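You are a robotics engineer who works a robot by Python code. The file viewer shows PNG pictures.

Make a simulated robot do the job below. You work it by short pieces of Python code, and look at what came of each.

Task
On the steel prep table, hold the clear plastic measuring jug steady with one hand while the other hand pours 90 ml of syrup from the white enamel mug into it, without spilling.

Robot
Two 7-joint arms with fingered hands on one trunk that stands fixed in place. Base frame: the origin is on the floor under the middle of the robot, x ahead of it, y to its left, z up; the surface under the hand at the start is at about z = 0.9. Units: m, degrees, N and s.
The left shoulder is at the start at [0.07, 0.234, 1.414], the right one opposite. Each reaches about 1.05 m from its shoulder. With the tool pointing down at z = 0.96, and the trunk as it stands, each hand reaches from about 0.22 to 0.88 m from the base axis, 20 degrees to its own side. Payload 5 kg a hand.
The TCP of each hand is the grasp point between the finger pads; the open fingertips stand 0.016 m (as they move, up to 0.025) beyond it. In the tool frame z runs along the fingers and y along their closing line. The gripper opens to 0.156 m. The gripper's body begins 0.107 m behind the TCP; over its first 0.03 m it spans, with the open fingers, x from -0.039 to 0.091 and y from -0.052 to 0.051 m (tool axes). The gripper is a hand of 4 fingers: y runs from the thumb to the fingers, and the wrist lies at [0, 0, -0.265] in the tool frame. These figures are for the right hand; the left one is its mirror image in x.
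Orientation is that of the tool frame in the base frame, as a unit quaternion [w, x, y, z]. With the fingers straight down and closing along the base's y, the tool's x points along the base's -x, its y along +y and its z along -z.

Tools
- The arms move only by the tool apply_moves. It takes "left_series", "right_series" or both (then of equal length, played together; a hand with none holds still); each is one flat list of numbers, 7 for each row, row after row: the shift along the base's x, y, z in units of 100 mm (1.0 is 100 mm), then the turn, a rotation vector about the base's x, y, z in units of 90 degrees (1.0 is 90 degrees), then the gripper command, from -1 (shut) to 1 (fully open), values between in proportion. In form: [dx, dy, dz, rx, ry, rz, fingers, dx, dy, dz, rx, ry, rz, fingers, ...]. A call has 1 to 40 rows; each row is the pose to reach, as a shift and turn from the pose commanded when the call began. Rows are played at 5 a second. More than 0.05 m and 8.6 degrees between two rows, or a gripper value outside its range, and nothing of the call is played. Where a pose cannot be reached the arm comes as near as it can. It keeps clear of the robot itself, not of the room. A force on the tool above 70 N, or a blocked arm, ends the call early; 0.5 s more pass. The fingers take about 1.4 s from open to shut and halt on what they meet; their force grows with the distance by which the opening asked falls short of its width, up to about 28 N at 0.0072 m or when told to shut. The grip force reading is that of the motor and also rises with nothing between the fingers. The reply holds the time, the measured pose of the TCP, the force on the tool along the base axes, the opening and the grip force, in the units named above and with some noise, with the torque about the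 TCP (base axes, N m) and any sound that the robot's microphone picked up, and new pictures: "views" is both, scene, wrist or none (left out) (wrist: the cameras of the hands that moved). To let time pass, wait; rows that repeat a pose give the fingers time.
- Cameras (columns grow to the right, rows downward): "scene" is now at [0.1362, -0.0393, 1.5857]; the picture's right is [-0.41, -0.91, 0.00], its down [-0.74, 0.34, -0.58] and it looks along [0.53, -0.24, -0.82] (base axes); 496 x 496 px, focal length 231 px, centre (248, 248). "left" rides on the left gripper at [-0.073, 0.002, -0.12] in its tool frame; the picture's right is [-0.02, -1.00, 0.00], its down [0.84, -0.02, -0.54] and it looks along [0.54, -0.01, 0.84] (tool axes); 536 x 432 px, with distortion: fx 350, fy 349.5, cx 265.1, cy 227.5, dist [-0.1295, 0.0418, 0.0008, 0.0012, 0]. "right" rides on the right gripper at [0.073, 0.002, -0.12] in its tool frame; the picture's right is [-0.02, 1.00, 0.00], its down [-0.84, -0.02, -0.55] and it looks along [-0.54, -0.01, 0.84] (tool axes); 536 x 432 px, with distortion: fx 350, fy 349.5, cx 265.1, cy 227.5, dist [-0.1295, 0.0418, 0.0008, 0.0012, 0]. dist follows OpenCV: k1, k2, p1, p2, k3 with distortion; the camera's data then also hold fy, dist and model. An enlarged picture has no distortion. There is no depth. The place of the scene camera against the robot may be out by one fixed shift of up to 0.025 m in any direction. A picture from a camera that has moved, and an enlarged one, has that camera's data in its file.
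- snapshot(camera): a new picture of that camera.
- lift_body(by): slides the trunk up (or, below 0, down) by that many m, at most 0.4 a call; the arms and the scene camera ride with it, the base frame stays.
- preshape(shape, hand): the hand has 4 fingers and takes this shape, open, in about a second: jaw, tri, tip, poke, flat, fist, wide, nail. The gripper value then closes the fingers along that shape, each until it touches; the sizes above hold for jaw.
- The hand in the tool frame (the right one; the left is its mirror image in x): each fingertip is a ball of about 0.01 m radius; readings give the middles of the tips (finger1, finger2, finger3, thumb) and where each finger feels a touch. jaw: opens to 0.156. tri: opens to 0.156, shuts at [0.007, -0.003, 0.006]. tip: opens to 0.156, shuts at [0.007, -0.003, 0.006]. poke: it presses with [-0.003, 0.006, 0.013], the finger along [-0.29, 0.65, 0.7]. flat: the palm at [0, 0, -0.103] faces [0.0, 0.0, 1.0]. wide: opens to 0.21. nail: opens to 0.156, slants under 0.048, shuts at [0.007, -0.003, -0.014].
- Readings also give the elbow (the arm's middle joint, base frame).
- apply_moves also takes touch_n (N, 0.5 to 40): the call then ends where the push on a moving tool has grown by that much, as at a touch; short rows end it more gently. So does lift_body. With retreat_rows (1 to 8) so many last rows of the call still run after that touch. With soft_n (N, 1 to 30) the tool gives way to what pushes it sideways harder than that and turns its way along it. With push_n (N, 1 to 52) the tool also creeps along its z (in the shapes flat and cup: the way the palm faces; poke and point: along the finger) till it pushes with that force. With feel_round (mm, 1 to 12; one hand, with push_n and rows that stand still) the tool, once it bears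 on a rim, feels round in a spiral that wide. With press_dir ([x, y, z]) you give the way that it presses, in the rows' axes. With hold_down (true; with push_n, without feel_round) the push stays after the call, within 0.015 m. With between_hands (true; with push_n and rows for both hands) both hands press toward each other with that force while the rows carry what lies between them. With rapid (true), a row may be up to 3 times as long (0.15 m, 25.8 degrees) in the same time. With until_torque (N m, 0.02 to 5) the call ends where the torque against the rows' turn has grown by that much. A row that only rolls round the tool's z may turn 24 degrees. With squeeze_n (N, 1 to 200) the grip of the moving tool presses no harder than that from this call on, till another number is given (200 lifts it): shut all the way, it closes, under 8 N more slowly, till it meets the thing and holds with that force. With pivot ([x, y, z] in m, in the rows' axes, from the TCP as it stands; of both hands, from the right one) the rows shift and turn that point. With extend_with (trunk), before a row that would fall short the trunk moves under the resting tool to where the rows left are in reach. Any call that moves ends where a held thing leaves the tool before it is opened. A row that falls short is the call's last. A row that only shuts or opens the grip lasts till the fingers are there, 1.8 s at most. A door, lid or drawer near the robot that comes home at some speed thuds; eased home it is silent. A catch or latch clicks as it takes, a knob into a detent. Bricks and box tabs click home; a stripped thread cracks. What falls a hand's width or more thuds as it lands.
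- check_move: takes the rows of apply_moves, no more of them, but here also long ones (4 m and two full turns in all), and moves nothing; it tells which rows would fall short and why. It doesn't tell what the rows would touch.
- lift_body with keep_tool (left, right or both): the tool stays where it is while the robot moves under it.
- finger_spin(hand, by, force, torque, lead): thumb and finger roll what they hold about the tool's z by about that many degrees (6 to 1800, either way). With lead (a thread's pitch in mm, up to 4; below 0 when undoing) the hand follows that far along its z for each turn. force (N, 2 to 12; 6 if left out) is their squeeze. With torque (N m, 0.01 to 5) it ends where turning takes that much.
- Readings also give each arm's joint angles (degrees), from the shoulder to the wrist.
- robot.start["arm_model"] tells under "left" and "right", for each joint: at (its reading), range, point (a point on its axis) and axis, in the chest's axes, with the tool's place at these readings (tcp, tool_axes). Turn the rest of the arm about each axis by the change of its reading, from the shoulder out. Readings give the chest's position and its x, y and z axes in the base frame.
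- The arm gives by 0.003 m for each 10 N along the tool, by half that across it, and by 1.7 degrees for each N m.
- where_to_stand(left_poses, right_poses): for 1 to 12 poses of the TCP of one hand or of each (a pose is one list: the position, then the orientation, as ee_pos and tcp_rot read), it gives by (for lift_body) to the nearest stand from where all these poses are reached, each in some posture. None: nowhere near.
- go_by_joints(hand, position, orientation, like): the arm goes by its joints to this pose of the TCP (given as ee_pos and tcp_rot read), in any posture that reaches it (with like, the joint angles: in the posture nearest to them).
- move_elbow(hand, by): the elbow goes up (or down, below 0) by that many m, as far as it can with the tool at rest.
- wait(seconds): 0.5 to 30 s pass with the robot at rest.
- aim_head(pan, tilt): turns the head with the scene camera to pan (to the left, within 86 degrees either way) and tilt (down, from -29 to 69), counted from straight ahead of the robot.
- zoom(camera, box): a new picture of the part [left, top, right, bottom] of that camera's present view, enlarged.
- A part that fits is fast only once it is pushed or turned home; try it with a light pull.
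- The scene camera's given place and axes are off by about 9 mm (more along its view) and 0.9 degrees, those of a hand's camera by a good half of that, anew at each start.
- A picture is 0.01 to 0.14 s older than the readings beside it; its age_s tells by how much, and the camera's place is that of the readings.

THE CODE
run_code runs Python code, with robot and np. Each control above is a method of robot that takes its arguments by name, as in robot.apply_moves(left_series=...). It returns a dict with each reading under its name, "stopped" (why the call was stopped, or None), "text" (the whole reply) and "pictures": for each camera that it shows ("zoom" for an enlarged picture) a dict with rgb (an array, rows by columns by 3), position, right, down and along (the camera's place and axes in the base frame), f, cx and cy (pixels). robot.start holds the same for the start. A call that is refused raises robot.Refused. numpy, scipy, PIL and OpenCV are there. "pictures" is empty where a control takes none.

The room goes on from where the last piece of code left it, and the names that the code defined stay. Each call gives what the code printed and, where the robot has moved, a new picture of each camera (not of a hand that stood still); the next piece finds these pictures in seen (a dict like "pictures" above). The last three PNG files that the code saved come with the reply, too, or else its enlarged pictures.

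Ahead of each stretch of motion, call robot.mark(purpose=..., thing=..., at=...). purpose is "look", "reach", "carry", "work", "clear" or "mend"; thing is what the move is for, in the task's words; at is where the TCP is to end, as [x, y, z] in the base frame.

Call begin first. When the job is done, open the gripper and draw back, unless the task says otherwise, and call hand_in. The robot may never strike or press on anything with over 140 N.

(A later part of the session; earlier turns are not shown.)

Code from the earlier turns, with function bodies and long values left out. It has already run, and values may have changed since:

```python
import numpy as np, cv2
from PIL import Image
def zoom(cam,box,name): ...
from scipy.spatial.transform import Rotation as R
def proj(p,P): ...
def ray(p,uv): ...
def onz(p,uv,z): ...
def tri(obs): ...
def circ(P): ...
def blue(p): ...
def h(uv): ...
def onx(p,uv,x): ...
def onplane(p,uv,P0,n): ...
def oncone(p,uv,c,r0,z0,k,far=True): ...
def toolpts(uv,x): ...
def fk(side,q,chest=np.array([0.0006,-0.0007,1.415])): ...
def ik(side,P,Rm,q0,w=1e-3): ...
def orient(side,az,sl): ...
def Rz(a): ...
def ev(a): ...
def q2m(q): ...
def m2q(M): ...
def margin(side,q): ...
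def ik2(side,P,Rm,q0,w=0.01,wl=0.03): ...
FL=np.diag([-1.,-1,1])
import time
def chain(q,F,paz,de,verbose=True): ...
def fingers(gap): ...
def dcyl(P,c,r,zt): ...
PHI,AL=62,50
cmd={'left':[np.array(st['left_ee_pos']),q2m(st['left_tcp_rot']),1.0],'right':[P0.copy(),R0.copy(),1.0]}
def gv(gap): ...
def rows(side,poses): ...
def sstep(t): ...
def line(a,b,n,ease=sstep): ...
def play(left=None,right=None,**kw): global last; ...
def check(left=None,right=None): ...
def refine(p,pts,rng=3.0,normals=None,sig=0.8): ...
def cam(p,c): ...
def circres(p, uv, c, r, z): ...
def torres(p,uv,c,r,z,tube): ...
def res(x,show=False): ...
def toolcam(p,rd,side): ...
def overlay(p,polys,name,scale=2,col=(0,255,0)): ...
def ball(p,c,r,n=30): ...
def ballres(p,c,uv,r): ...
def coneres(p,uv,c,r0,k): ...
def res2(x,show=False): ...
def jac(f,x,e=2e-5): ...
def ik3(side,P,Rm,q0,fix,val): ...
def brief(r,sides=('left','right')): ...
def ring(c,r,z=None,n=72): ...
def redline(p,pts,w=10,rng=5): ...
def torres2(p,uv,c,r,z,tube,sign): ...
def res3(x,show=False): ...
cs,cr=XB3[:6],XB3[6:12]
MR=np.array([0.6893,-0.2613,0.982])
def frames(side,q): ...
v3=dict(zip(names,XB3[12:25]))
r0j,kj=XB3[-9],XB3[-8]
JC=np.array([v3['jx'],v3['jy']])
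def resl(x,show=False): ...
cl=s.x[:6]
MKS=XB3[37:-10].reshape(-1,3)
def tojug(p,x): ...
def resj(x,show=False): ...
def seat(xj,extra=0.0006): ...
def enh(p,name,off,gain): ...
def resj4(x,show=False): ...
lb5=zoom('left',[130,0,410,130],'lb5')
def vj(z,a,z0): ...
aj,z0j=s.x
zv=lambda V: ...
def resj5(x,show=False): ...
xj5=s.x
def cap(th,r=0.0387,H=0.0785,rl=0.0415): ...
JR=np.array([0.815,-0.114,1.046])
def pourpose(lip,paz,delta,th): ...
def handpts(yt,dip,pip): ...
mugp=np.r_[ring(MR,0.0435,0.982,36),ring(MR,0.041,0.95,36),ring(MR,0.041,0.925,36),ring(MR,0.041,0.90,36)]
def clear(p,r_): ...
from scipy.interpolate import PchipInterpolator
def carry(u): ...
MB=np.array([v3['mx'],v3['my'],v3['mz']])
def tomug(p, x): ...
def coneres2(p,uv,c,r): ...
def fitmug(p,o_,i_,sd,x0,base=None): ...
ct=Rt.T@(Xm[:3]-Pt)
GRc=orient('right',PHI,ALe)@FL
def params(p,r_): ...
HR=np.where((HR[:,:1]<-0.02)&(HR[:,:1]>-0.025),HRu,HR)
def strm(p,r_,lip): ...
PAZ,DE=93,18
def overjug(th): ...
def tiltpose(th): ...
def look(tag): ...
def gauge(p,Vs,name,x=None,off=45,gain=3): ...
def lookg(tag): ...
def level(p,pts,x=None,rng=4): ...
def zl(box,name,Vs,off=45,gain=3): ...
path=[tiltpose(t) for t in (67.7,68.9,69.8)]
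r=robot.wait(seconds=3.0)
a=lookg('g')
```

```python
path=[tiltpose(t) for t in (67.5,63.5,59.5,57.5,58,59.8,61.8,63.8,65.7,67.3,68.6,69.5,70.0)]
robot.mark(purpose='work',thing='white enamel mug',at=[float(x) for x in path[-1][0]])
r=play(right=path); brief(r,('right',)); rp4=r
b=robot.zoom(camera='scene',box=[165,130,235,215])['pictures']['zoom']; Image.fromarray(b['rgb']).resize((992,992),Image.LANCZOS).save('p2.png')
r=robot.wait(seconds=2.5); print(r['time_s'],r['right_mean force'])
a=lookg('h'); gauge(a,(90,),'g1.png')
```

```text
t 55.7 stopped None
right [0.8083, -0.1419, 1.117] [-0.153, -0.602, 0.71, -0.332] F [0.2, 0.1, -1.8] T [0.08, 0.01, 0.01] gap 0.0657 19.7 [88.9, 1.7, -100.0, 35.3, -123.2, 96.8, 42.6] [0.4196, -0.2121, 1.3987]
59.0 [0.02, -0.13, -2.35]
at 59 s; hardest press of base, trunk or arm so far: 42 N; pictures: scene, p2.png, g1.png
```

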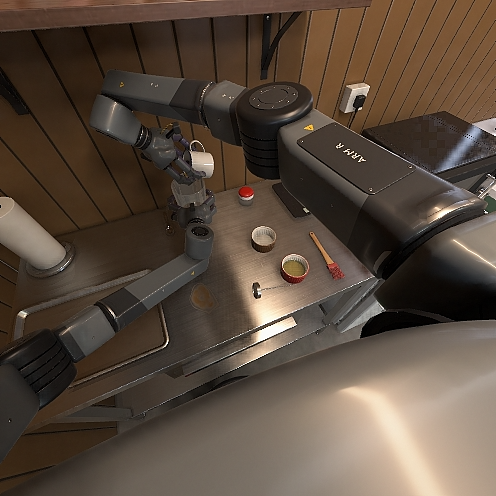

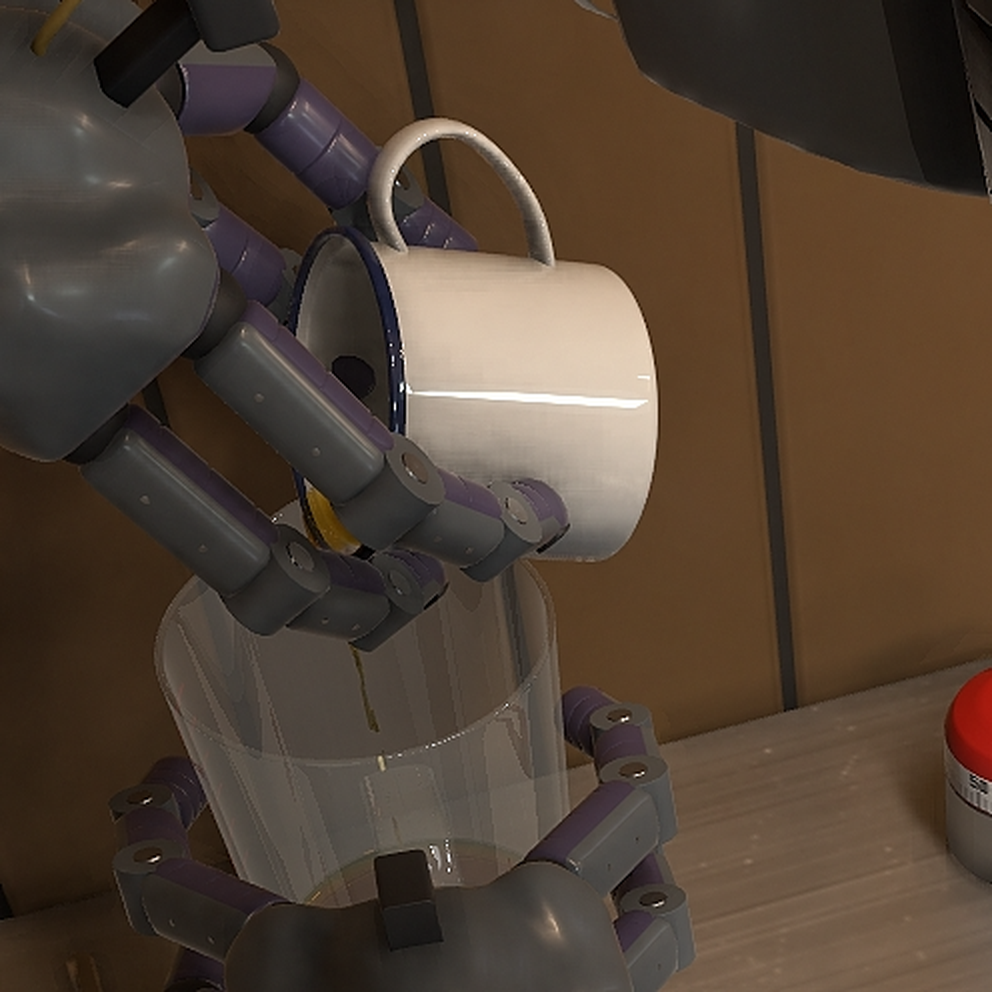

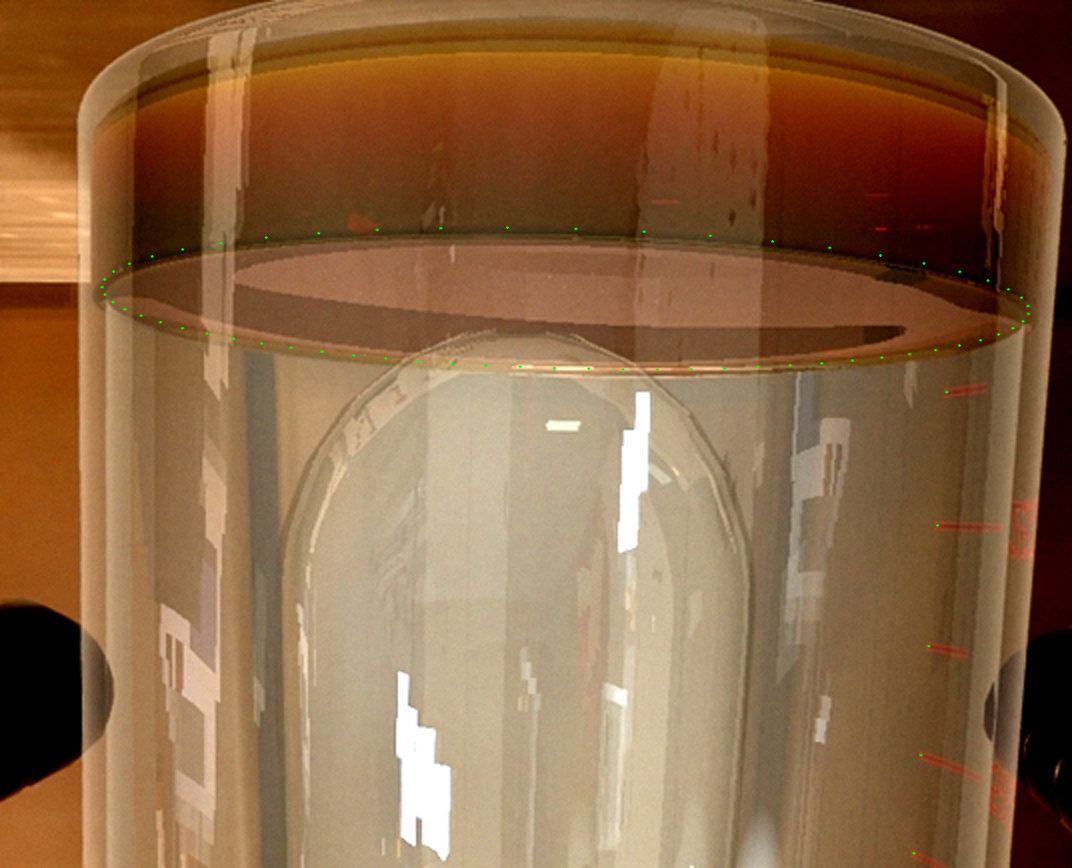

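```python
def backpose(th):
    lz=np.interp(th,[20,35,42,50,58,68],[0.095,0.080,0.073,0.063,0.054,0.045]); lip=JR+np.interp(th,[20,35,47],[-0.01,0.006,0.012])*ev(PAZ)+0.010*ev(PAZ+90)+[0,0,lz]
    p,r_,_=pourpose(lip,PAZ,DE,th); return [p,r_,-1.0]
path=[backpose(t) for t in (67.5,63,57.5,52,47,43,40.5,40)]
worst={}
for p,r_,g in path:
    for k,v in clear(p,r_).items(): worst[k]=min(worst.get(k,9),v)
print({k:round(v*1000) for k,v in worst.items()})
robot.mark(purpose='work',thing='white enamel mug',at=[float(x) for x in path[-1][0]])
r=play(right=path); brief(r,('right',)); print(r['right_fingertips']); rb=r
time.sleep(1.0)
a=lookg('i'); gauge(a,(90,),'g1.png')
zoom('scene',[160,125,240,235],'sg'); ro4=zoom('right',[95,20,425,320],'ro4')
```

```text
{'wall': 22, 'shelf': 27, 'jugH': 29, 'jugM': 11, 'leftH': 20, 'leftM': 39}
t 61.2 stopped None
right [0.8086, -0.1525, 1.123] [-0.003, -0.626, 0.769, -0.13] F [-0.5, -0.4, -1.5] T [0.02, -0.01, 0.01] gap 0.0656 19.6 [87.3, 21.0, -86.6, 49.5, -108.3, 87.7, 40.5] [0.4106, -0.3272, 1.3987]
[[0.0229, 0.0461, 0.0059], [-0.0218, 0.0357, 0.0049], [-0.0212, -0.0358, 0.0059], [0.0234, -0.0451, 0.0057]]
at 64 s; hardest press of base, trunk or arm so far: 42 N; pictures: scene, right, g1.png, sg.png, ro4.png
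```

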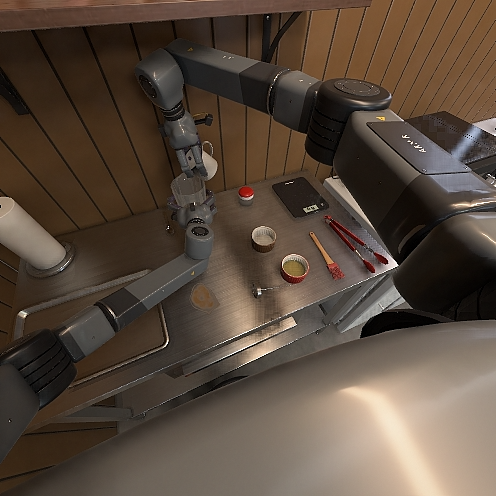

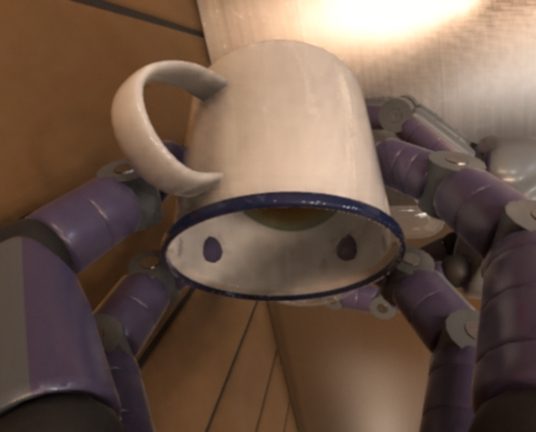

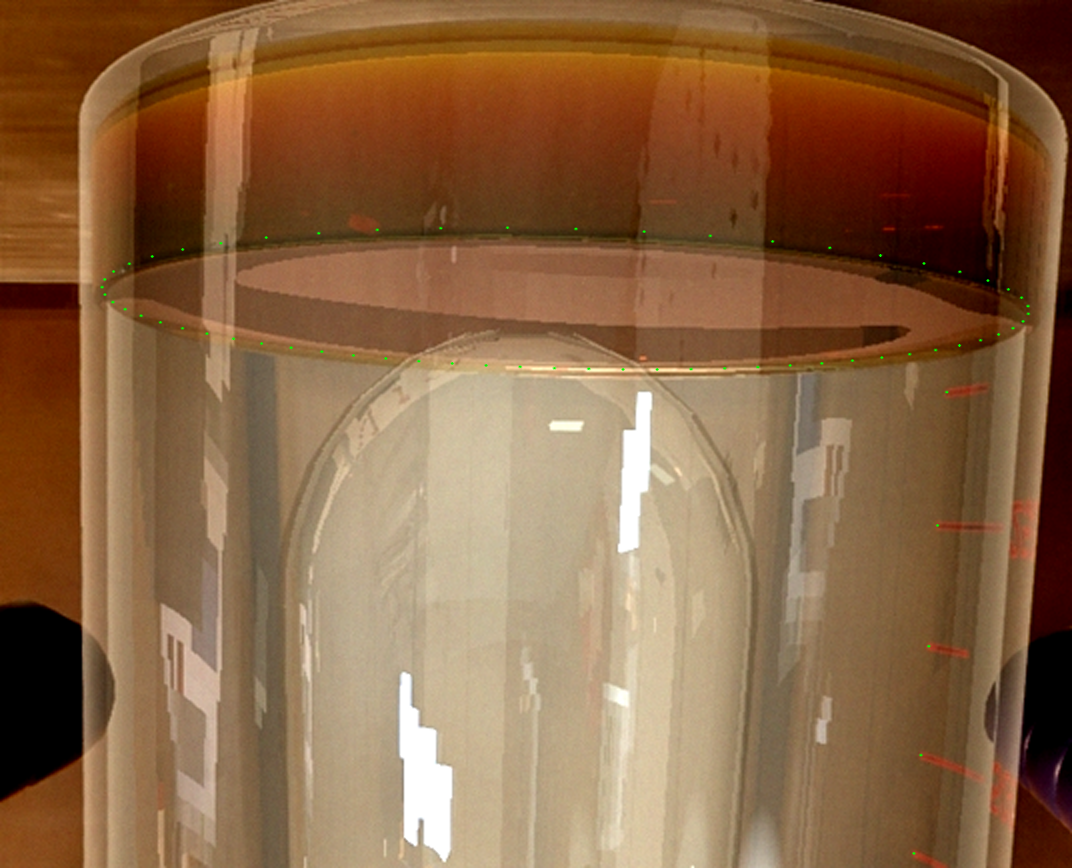

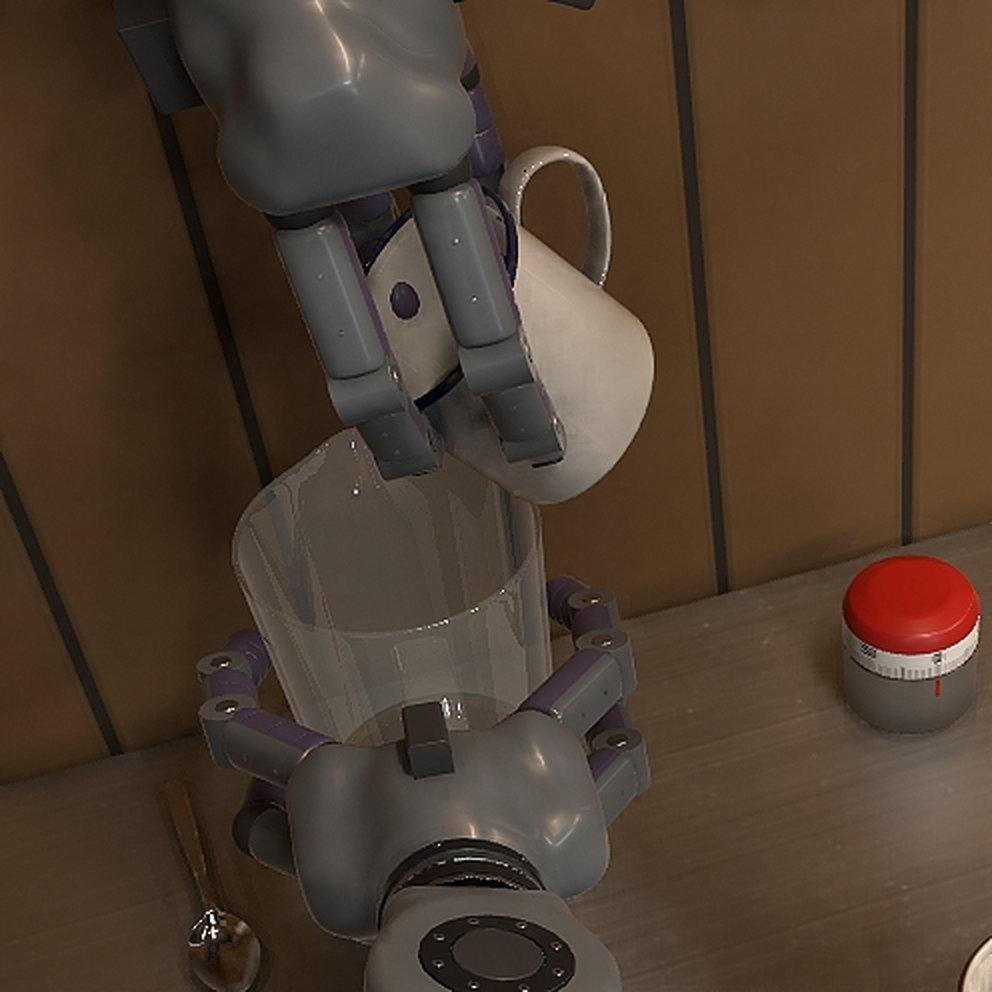

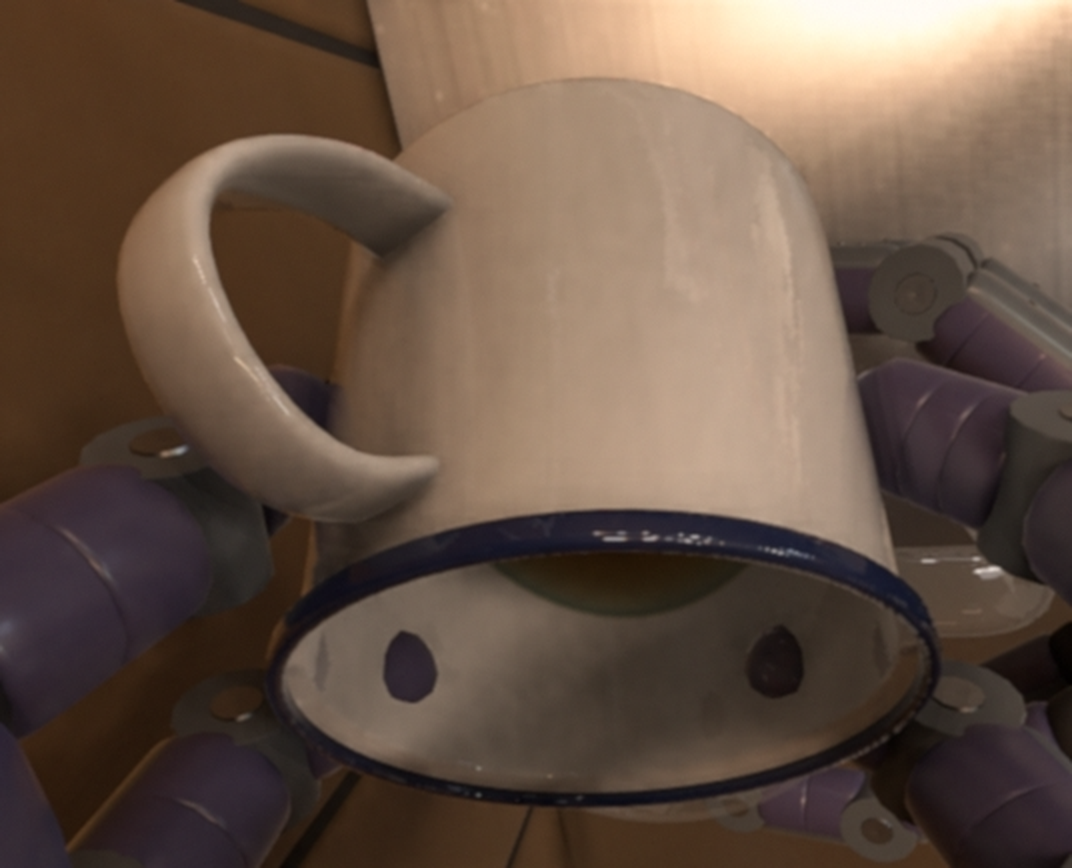

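```python
o_=refine(ro4,h([(266,685),(293,738),(352,772),(440,795),(560,806),(680,803),(790,782),(882,744),(927,704),(941,662)]),3)
i_=refine(ro4,h([(343,606),(423,575),(523,556),(623,552),(723,558),(813,576)]),3)
sd=refine(ro4,h([(346,270),(338,340),(307,560),(832,255),(846,325),(885,520)]),3,np.array([[1.,0]]*6))
bs=refine(ro4,h([(412,140),(462,106),(522,85),(592,78),(662,86),(722,109),(772,141)]),3)
Rt=q2m(rb['right_tcp_rot']); Pt=np.array(rb['right_ee_pos']); T=Rt@GRc.T
Xm2=fitmug(cam(ro4,cr),o_,i_,sd,np.r_[Pt+Rt@ct,R.from_matrix(T).as_rotvec()],bs); Rm=R.from_rotvec(Xm2[3:]).as_matrix(); ax=Rm[:,2]
ct2=Rt.T@(Xm2[:3]-Pt); at2=Rt.T@ax; print('tilt',np.degrees(np.arccos(ax[2])),ct2.round(4),at2.round(3))
lv=refine(ro4,h([(520,581),(560,605),(620,616),(680,604),(720,584)]),3); pm=tomug(cam(ro4,cr),Xm2)
az_z=oncone(pm,lv,MB[:2],v3['lr'],0.93,0.0,True); Pm=np.c_[MB[0]+v3['lr']*np.cos(np.radians(az_z[:,0])),MB[1]+v3['lr']*np.sin(np.radians(az_z[:,0])),az_z[:,1]]
zw=((Pm-MB)@Rm.T+Xm2[:3])[:,2]; print(zw.round(4))
g=np.mgrid[-0.04:0.04:161j,-0.04:0.04:161j].reshape(2,-1).T; g=g[np.linalg.norm(g,axis=1)<v3['lr']]
for zb in (0.902,0.904):
    top=MB[2]+(zw.mean()-Xm2[2]-g@Rm[2,:2])/Rm[2,2]; Vn=np.clip(top-zb,0,1).sum()*0.0005**2*1e6; V0=np.pi*v3['lr']**2*(v3['lz']-zb)*1e6; print(zb,round(V0),round(Vn),round(V0-Vn))
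ALe=np.degrees(np.arctan2(-at2[2],-at2[0])); GRc=orient('right',PHI,ALe)@FL; Gc=np.r_[MR[:2],v3['mz']]-GRc@np.array([ct2[0],0,ct2[2]]); mugt=(mugp-Gc)@GRc; print(ALe,Gc)
k0=params(*cmd['right'][:2]); lipE=MR+0.042*ev(PHI+DE)
keys=np.array([k0,np.r_[0.797,-0.132,1.139,90,DE,27],np.r_[0.762,-0.182,1.142,85,DE,11],np.r_[0.712,-0.213,1.10,81,DE,1],np.r_[lipE+[0,0,0.055],PHI+DE,DE,0],np.r_[lipE+[0,0,0.010],PHI+DE,DE,0]])
ku=np.r_[0,np.cumsum(np.linalg.norm(np.diff(np.c_[keys[:,:3],keys[:,5]*0.003],axis=0),axis=1))]; ku/=ku[-1]; SPL=PchipInterpolator(ku,keys)
back=[]
for u in sstep(np.arange(1,22)/21):
    k=SPL(u); p,r_,_=pourpose(k[:3],k[3],k[4],k[5]); back.append([p,r_,-1.0])
worst={}
for p,r_,g_ in back:
    c=clear(p,r_); P=p+HR[:,:3]@r_.T; M=p+mugt@r_.T
    c['ram']=(dcyl(P,[0.568,-0.30],0.044,0.95)-HR[:,3]).min(); c['timer']=(dcyl(P,[0.79,-0.33],0.031,0.968)-HR[:,3]).min()
    for k,v in c.items(): worst[k]=min(worst.get(k,9),v)
print({k:round(v*1000) for k,v in worst.items()}); print(check(right=back))
```

```text
{'o': 0.64, 'i': 0.67, 's': 0.47, 'b': 0.15}
tilt 39.57334073043778 [-0.0056  0.0006 -0.0258] [-0.475 -0.002 -0.88 ]
[1.0962 1.096  1.0959 1.0958 1.0958]
0.902 162 68 94
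0.904 153 61 92
61.6097221260934 [ 0.69273937 -0.25483148  0.9547341 ]
{'wall': 22, 'shelf': 14, 'jugH': 49, 'jugM': 15, 'leftH': 37, 'leftM': 33, 'ram': 24, 'timer': 18}
every row is in reach
right fingertips at the last pose, as now bent (base frame): [[0.644, -0.248, 0.949], [0.671, -0.219, 0.971], [0.735, -0.253, 0.971], [0.724, -0.291, 0.948]]
at 67 s; hardest press of base, trunk or arm so far: 42 N; pictures: scene
```

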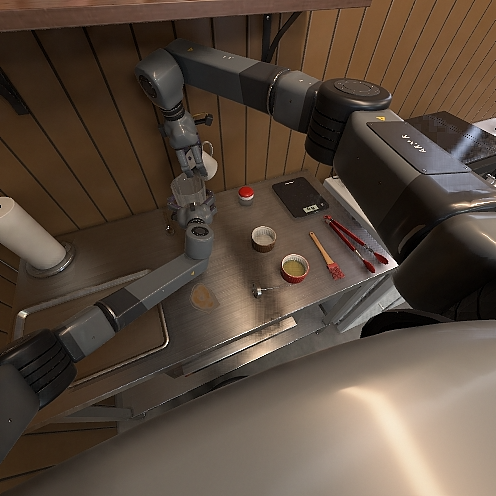

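```python
keys=np.array([k0,np.r_[0.790,-0.142,1.123,90,DE,36],np.r_[0.755,-0.187,1.112,85,DE,24],np.r_[0.716,-0.212,1.08,81,DE,9],np.r_[lipE+[0,0,0.05],PHI+DE,DE,1],np.r_[lipE+[0,0,0.010],PHI+DE,DE,0]])
ku=np.r_[0,np.cumsum(np.linalg.norm(np.diff(np.c_[keys[:,:3],keys[:,5]*0.003],axis=0),axis=1))]; ku/=ku[-1]; SPL=PchipInterpolator(ku,keys)
back=[]
for u in sstep(np.arange(1,20)/19):
    k=SPL(u); p,r_,_=pourpose(k[:3],k[3],k[4],k[5]); back.append([p,r_,-1.0])
worst={}
for p,r_,g_ in back:
    c=clear(p,r_); P=p+HR[:,:3]@r_.T; M=p+mugt@r_.T
    c['ram']=min((dcyl(P,[0.568,-0.30],0.044,0.95)-HR[:,3]).min(),dcyl(M,[0.568,-0.30],0.044,0.95).min()); c['timer']=min((dcyl(P,[0.79,-0.33],0.031,0.968)-HR[:,3]).min(),dcyl(M,[0.79,-0.33],0.031,0.968).min())
    for k,v in c.items(): worst[k]=min(worst.get(k,9),v)
print({k:round(v*1000) for k,v in worst.items()}); txt=check(right=back); print(txt)
if txt.startswith('every row') and min(worst.values())>0.01:
    robot.mark(purpose='carry',thing='white enamel mug',at=[float(x) for x in Gc])
    r=play(right=back); brief(r,('right',)); print(r['right_fingertips']); rdn=r
    ro5=zoom('right',[95,20,425,320],'ro5'); zoom('scene',[205,175,285,255],'sg')
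```

```text
{'wall': 22, 'shelf': 26, 'jugH': 48, 'jugM': 14, 'leftH': 36, 'leftM': 36, 'ram': 24, 'timer': 18}
every row is in reach
right fingertips at the last pose, as now bent (base frame): [[0.644, -0.248, 0.949], [0.671, -0.219, 0.971], [0.735, -0.253, 0.971], [0.724, -0.291, 0.948]]
t 75.5 stopped None
right [0.6935, -0.2556, 0.9647] [0.21, -0.5, 0.83, 0.129] F [-0.2, 0.0, -2.0] T [0.02, 0.02, -0.02] gap 0.0655 20.0 [56.3, 58.4, -74.4, 75.8, -79.0, 54.5, 33.9] [0.2503, -0.5161, 1.3023]
[[0.0229, 0.0461, 0.0059], [-0.0218, 0.0357, 0.0049], [-0.0218, -0.0349, 0.0053], [0.0234, -0.0451, 0.0057]]
at 75 s; hardest press of base, trunk or arm so far: 42 N; pictures: scene, right, ro5.png, sg.png
```

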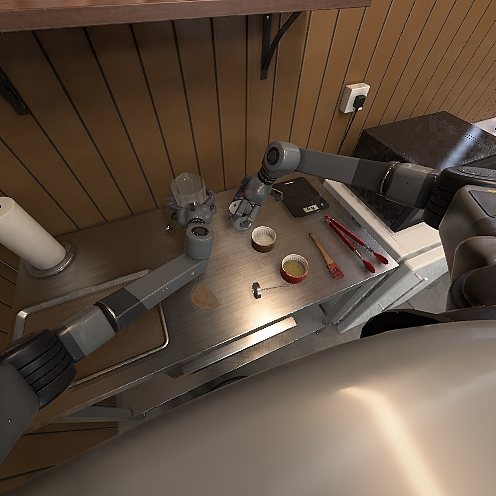

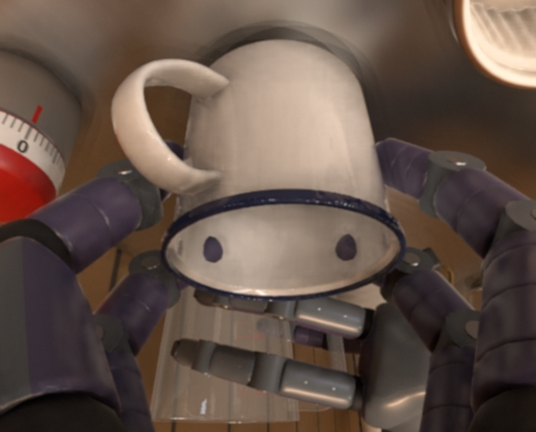

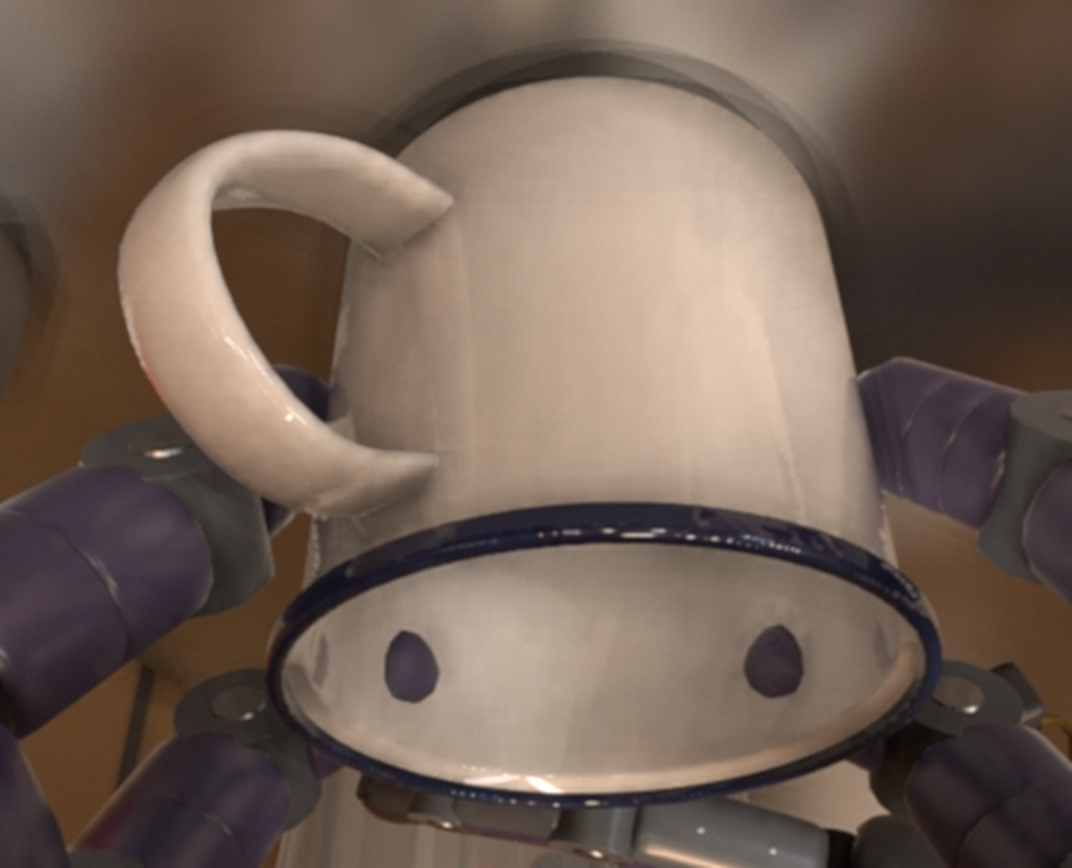

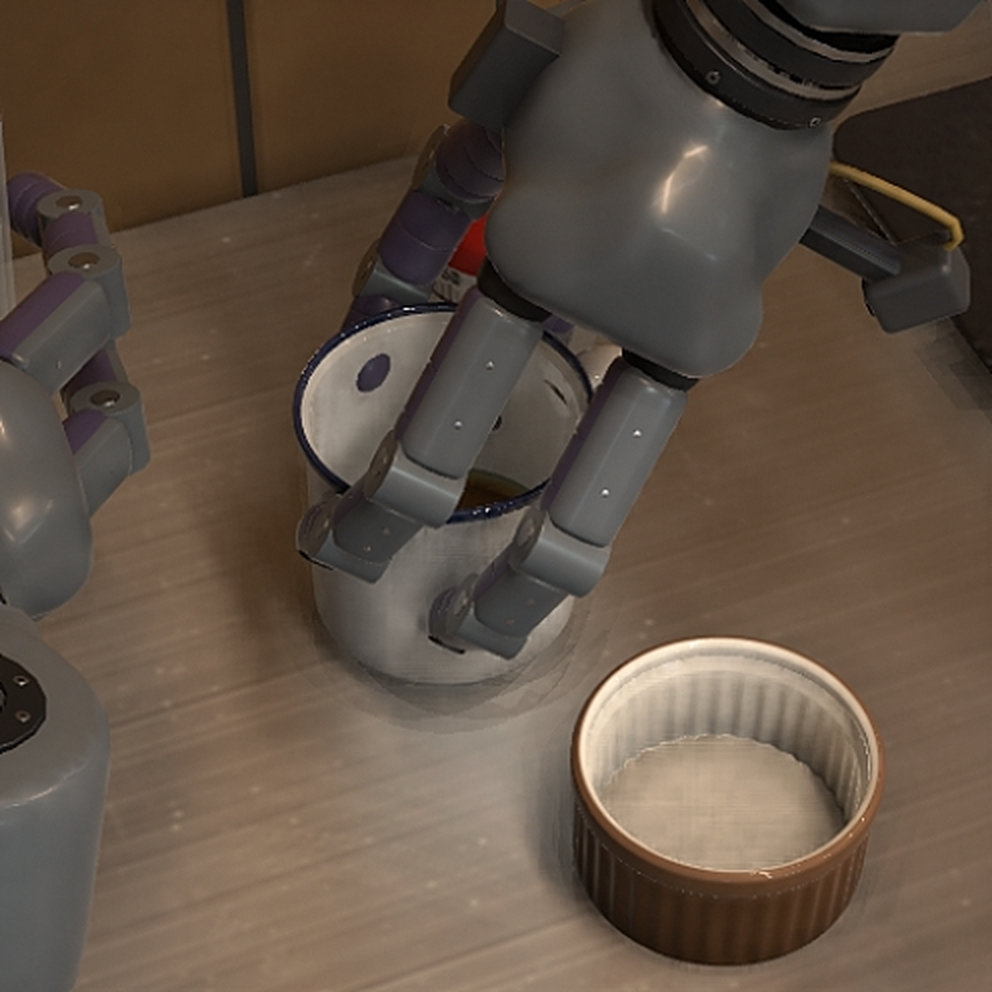

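```python
p,r_,_=cmd['right']
robot.mark(purpose='carry',thing='white enamel mug',at=[float(x) for x in Gc])
r=play(right=[[p-[0,0,d],r_,-1.0] for d in (0.004,0.007,0.009,0.0105,0.012,0.0135,0.015)],touch_n=2.5); brief(r,('right',)); rset=r
zoom('scene',[205,175,285,255],'sg')
pl,rl,_=cmd['left']; q=np.array(r['left_joint angles'])
for d,up in ((0.05,0.008),(0.10,0.025),(0.16,0.06)):
    P=pl-d*ev(-8)+[0,0,up]
    for v3_ in (-80,-90):
        qq,e_=ik3('left',P,rl,q,2,v3_); print(P.round(3),qq.round(),fk('left',qq)[2][3].round(3))
```

```text
t 77.1 stopped stopped in row 6 (right hand): the force on the tool changed by as much as was asked; the commanded pose now lies on the row's line, as far along as the tool got
right [0.6937, -0.2549, 0.9552] [0.209, -0.5, 0.831, 0.128] F [0.1, -0.1, -2.0] T [-0.01, 0.04, -0.02] gap 0.0654 20.2 [55.8, 57.6, -74.5, 74.8, -79.1, 53.9, 33.3] [0.2559, -0.5094, 1.2965]
[ 0.753 -0.105  0.988] [ 37.  14. -80.  74. -43. -53.  10.] [0.285 0.288 1.141]
[ 0.753 -0.105  0.988] [ 45.  16. -90.  75. -37. -56.  16.] [0.314 0.297 1.168]
[ 0.704 -0.098  1.005] [ 34.  19. -80.  85. -43. -58.   7.] [0.265 0.316 1.132]
[ 0.704 -0.098  1.005] [ 42.  20. -90.  86. -37. -62.  13.] [0.298 0.325 1.162]
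[ 0.644 -0.09   1.04 ] [ 30.  24. -80.  98. -43. -65.   2.] [0.242 0.344 1.127]
[ 0.644 -0.09   1.04 ] [ 39.  25. -90.  99. -38. -69.   8.] [0.281 0.354 1.159]
at 77 s; hardest press of base, trunk or arm so far: 42 N; pictures: scene, right, sg.png
```

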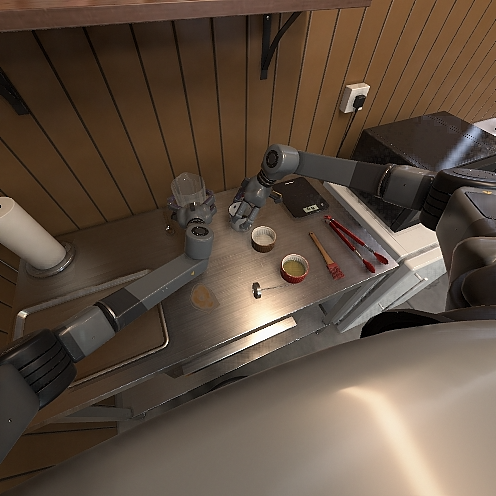

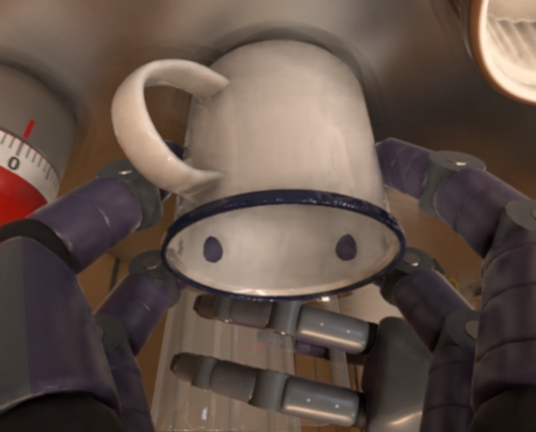

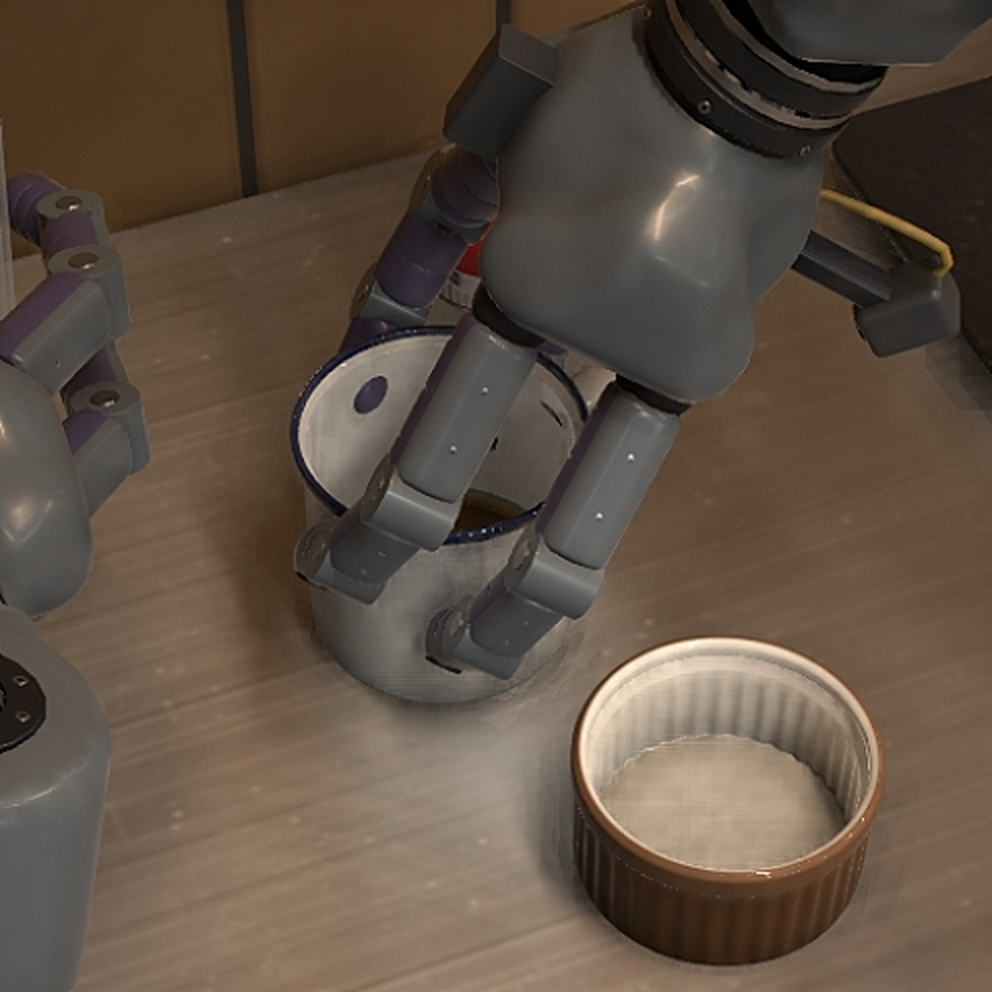

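```python
p,r_,_=cmd['right']; p=p-[0,0,0.0007]; pl,rl,_=cmd['left']
Rend=[p+[0,0,0.15]-0.07*ev(PHI),r_,gv(0.108)]
rpath=[[p,r_,gv(0.075)],[p,r_,gv(0.09)],[p,r_,gv(0.108)],[p,r_,gv(0.108)]]
for s_ in sstep(np.arange(1,11)/10): rpath.append([p+[0,0,0.15*s_]-0.07*s_**1.5*ev(PHI),r_,gv(0.108+0.048*np.clip((s_-0.5)*2,0,1))])
lpath=[[pl,rl,-1.0],[pl,rl,gv(0.11)],[pl,rl,gv(0.122)],[pl,rl,gv(0.134)]]
for s_ in sstep(np.arange(1,11)/10): lpath.append([pl-0.17*s_*ev(-8)+[0,0.015*s_**2,0.065*s_**2],rl,gv(0.134+0.022*np.clip((s_-0.7)/0.3,0,1))])
HRo=handpts(0.064,0.069,0.067); HLo=handpts(0.078,0.078,0.071); dm=[];dm2=[]
for a,b in zip(rpath,lpath):
    P=a[0]+HRo[:,:3]@a[1].T; Q=b[0]+HLo[:,:3]@b[1].T
    dm.append((np.linalg.norm(P[:,None]-Q[None],axis=2)-HRo[:,3:]-HLo[:,3]).min()); dm2.append((dcyl(Q,MR[:2],0.044,0.982)-HLo[:,3]).min())
print(np.round(dm,3),np.round(dm2,3)); txt=check(left=lpath,right=rpath); print(txt)
if min(dm)>0.015 and min(dm2)>0.012 and 'short' not in txt:
    robot.mark(purpose='clear',thing='white enamel mug and clear plastic measuring jug',at=[float(x) for x in rpath[-1][0]])
    r=play(left=lpath,right=rpath); print(r['text']); rend=r
    zoom('scene',[150,150,310,310],'sg'); le=zoom('left',[150,0,400,250],'le'); re_=zoom('right',[130,0,400,260],'re')
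```

```text
[0.05  0.05  0.05  0.05  0.048 0.046 0.041 0.042 0.043 0.054 0.067 0.081
 0.091 0.096] [0.038 0.038 0.038 0.038 0.037 0.034 0.03  0.027 0.032 0.037 0.049 0.064
 0.076 0.08 ]
every row is in reach
left fingertips at the last pose, as now bent (base frame): [[0.627, -0.131, 1.022], [0.637, -0.136, 1.065], [0.655, -0.01, 1.064], [0.643, -0.014, 1.022]]
right fingertips at the last pose, as now bent (base frame): [[0.611, -0.31, 1.089], [0.638, -0.281, 1.111], [0.701, -0.314, 1.111], [0.691, -0.353, 1.088]]
time_s: 87.3
left_ee_pos: [0.6342, -0.074, 1.0449]
left_tcp_rot: [0.044, 0.792, -0.054, 0.607]
left_ft_force: [-0.1, 0.8, -0.3]
left_wrist_torque: [0.02, -0.03, -0.02]
left_finger_gap: 0.1545
left_gripper_force: 0.0
left_shape: jaw
left_fingertips: [[-0.022, 0.0886, 0.0061], [0.0219, 0.0883, 0.0057], [0.0217, -0.0885, 0.0057], [-0.0219, -0.0888, 0.0055]]
left_joint angles: [32.6, 27.4, -83.4, 102.5, -41.5, -67.0, 3.6]
left_elbow: [0.2516, 0.367, 1.1396]
right_ee_pos: [0.6603, -0.3184, 1.1056]
right_tcp_rot: [0.211, -0.499, 0.83, 0.127]
right_ft_force: [-0.4, -0.1, 0.1]
right_wrist_torque: [0.0, 0.02, 0.02]
right_finger_gap: 0.156
right_gripper_force: 0.1
right_shape: jaw
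right_fingertips: [[0.0213, 0.0881, 0.0058], [-0.0219, 0.0871, 0.0058], [-0.0223, -0.0875, 0.0055], [0.0216, -0.087, 0.0067]]
right_joint angles: [62.0, 71.9, -68.4, 86.7, -75.1, 66.4, 35.6]
right_elbow: [0.1982, -0.5591, 1.3552]
left joints allow a turn about the tool's z of: [220.0, -200.0]
right joints allow a turn about the tool's z of: [130.0, -200.0]
trunk travel left (down, up): [-0.798, 0.142]
chest position: [0.0001, 0.0002, 1.4121]
chest axes: [[1.0, 0.0, -0.0001], [0.0, 1.0, 0.0001], [0.0001, -0.0001, 1.0]]
head pan, tilt: [-24.4, 54.6]
hardest press of base, trunk or arm so far: 42 N
at 87 s; hardest press of base, trunk or arm so far: 42 N; pictures: scene, right, left, sg.png, le.png, re.png
```

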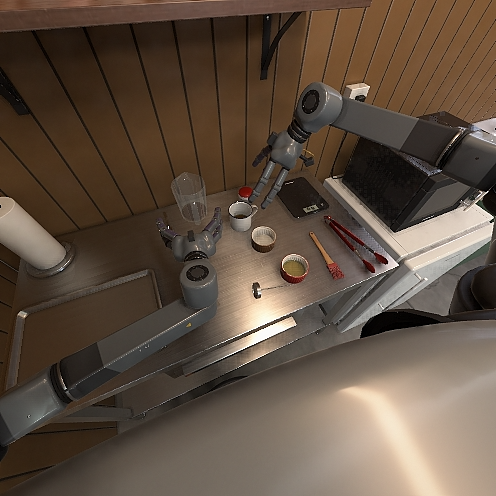

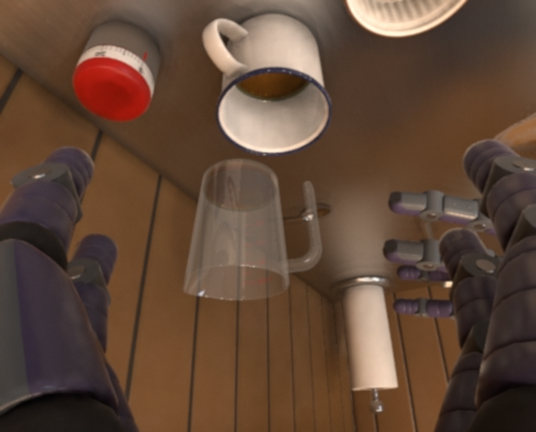

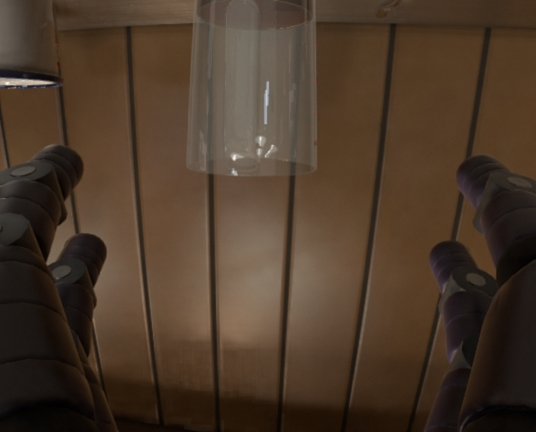

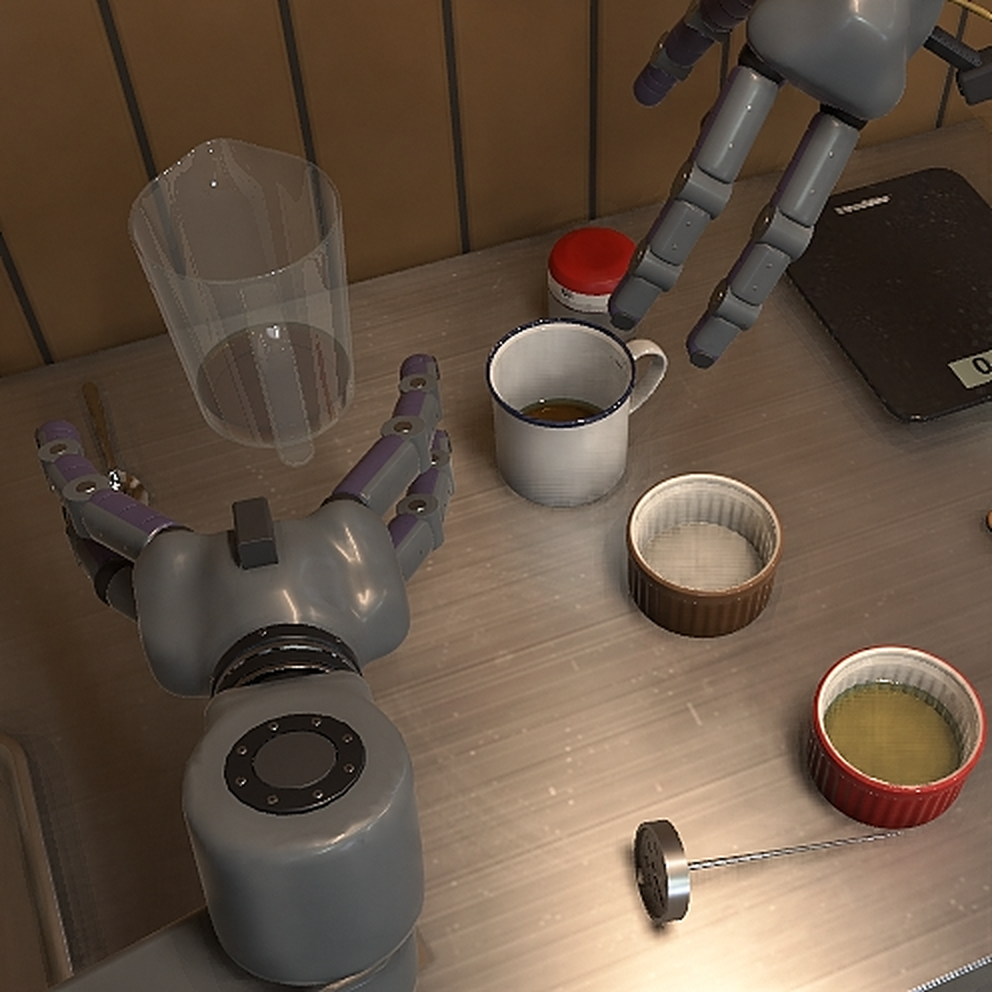

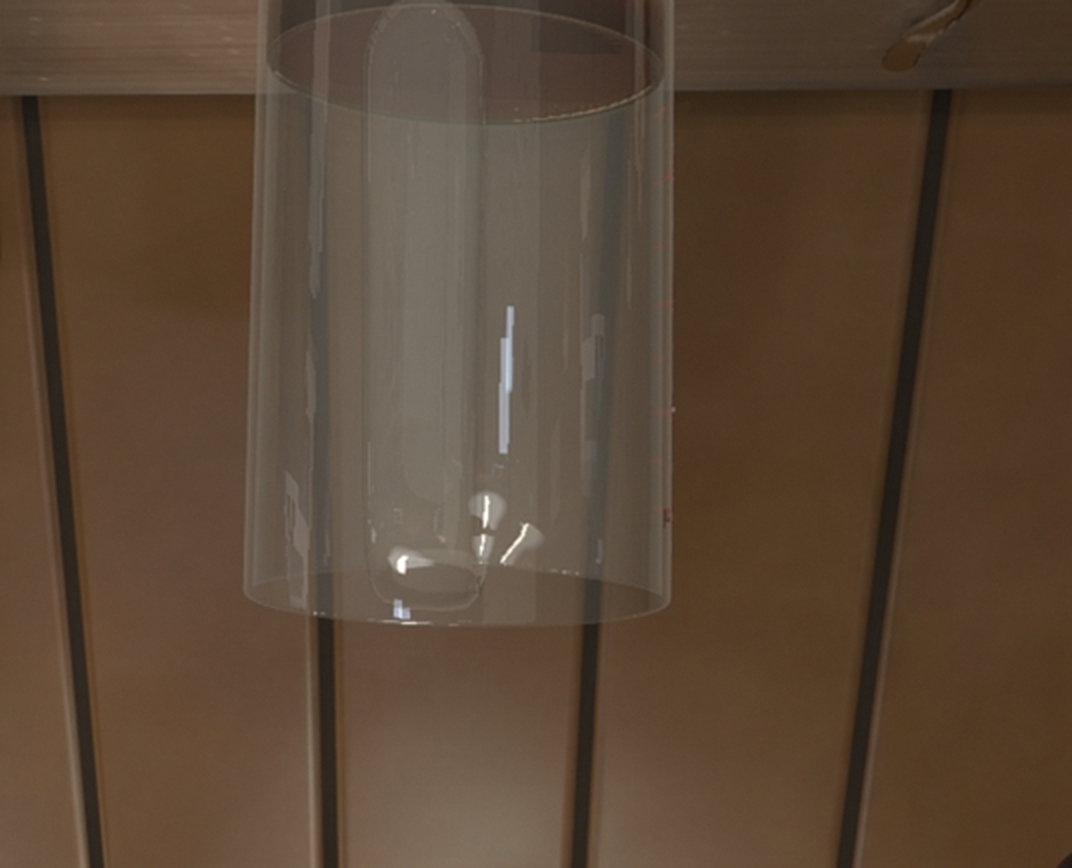

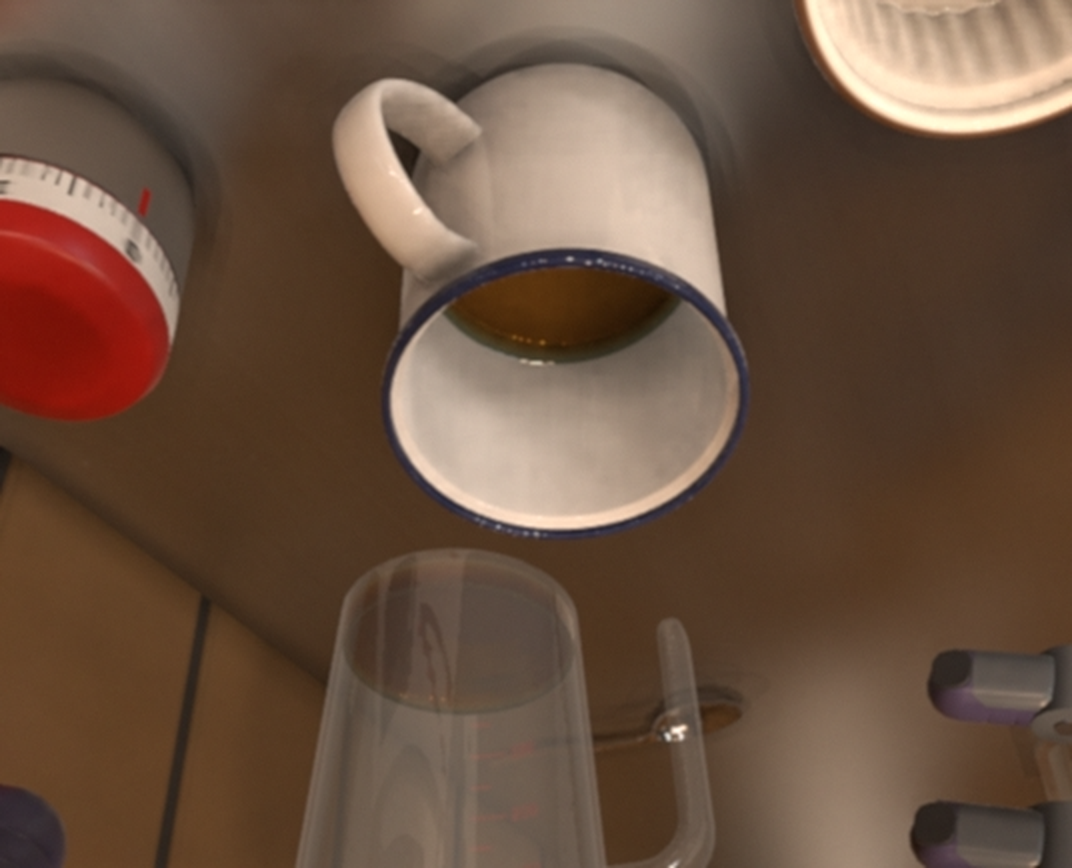

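```python
rf=zoom('right',[190,150,300,240],'rf'); enh(rf,'rf',50,2.8)
a=rf['rgb'].astype(float)
pb=tojug(cam(rf,cr),xj5+np.r_[0,0,0.0015,0,0,0]); q=dict(rf); q['rgb']=np.clip((a-50)*2.8,0,255).astype(np.uint8)
overlay(q,[proj(pb,ring(JC,aj+kj*(zv(90)-0.91),zv(90),60)),proj(pb,MKS)],'rf.png')
zoom('scene',[165,175,265,245],'sg')
```

```text
at 87 s; hardest press of base, trunk or arm so far: 42 N; pictures: rf.png, sg.png
```

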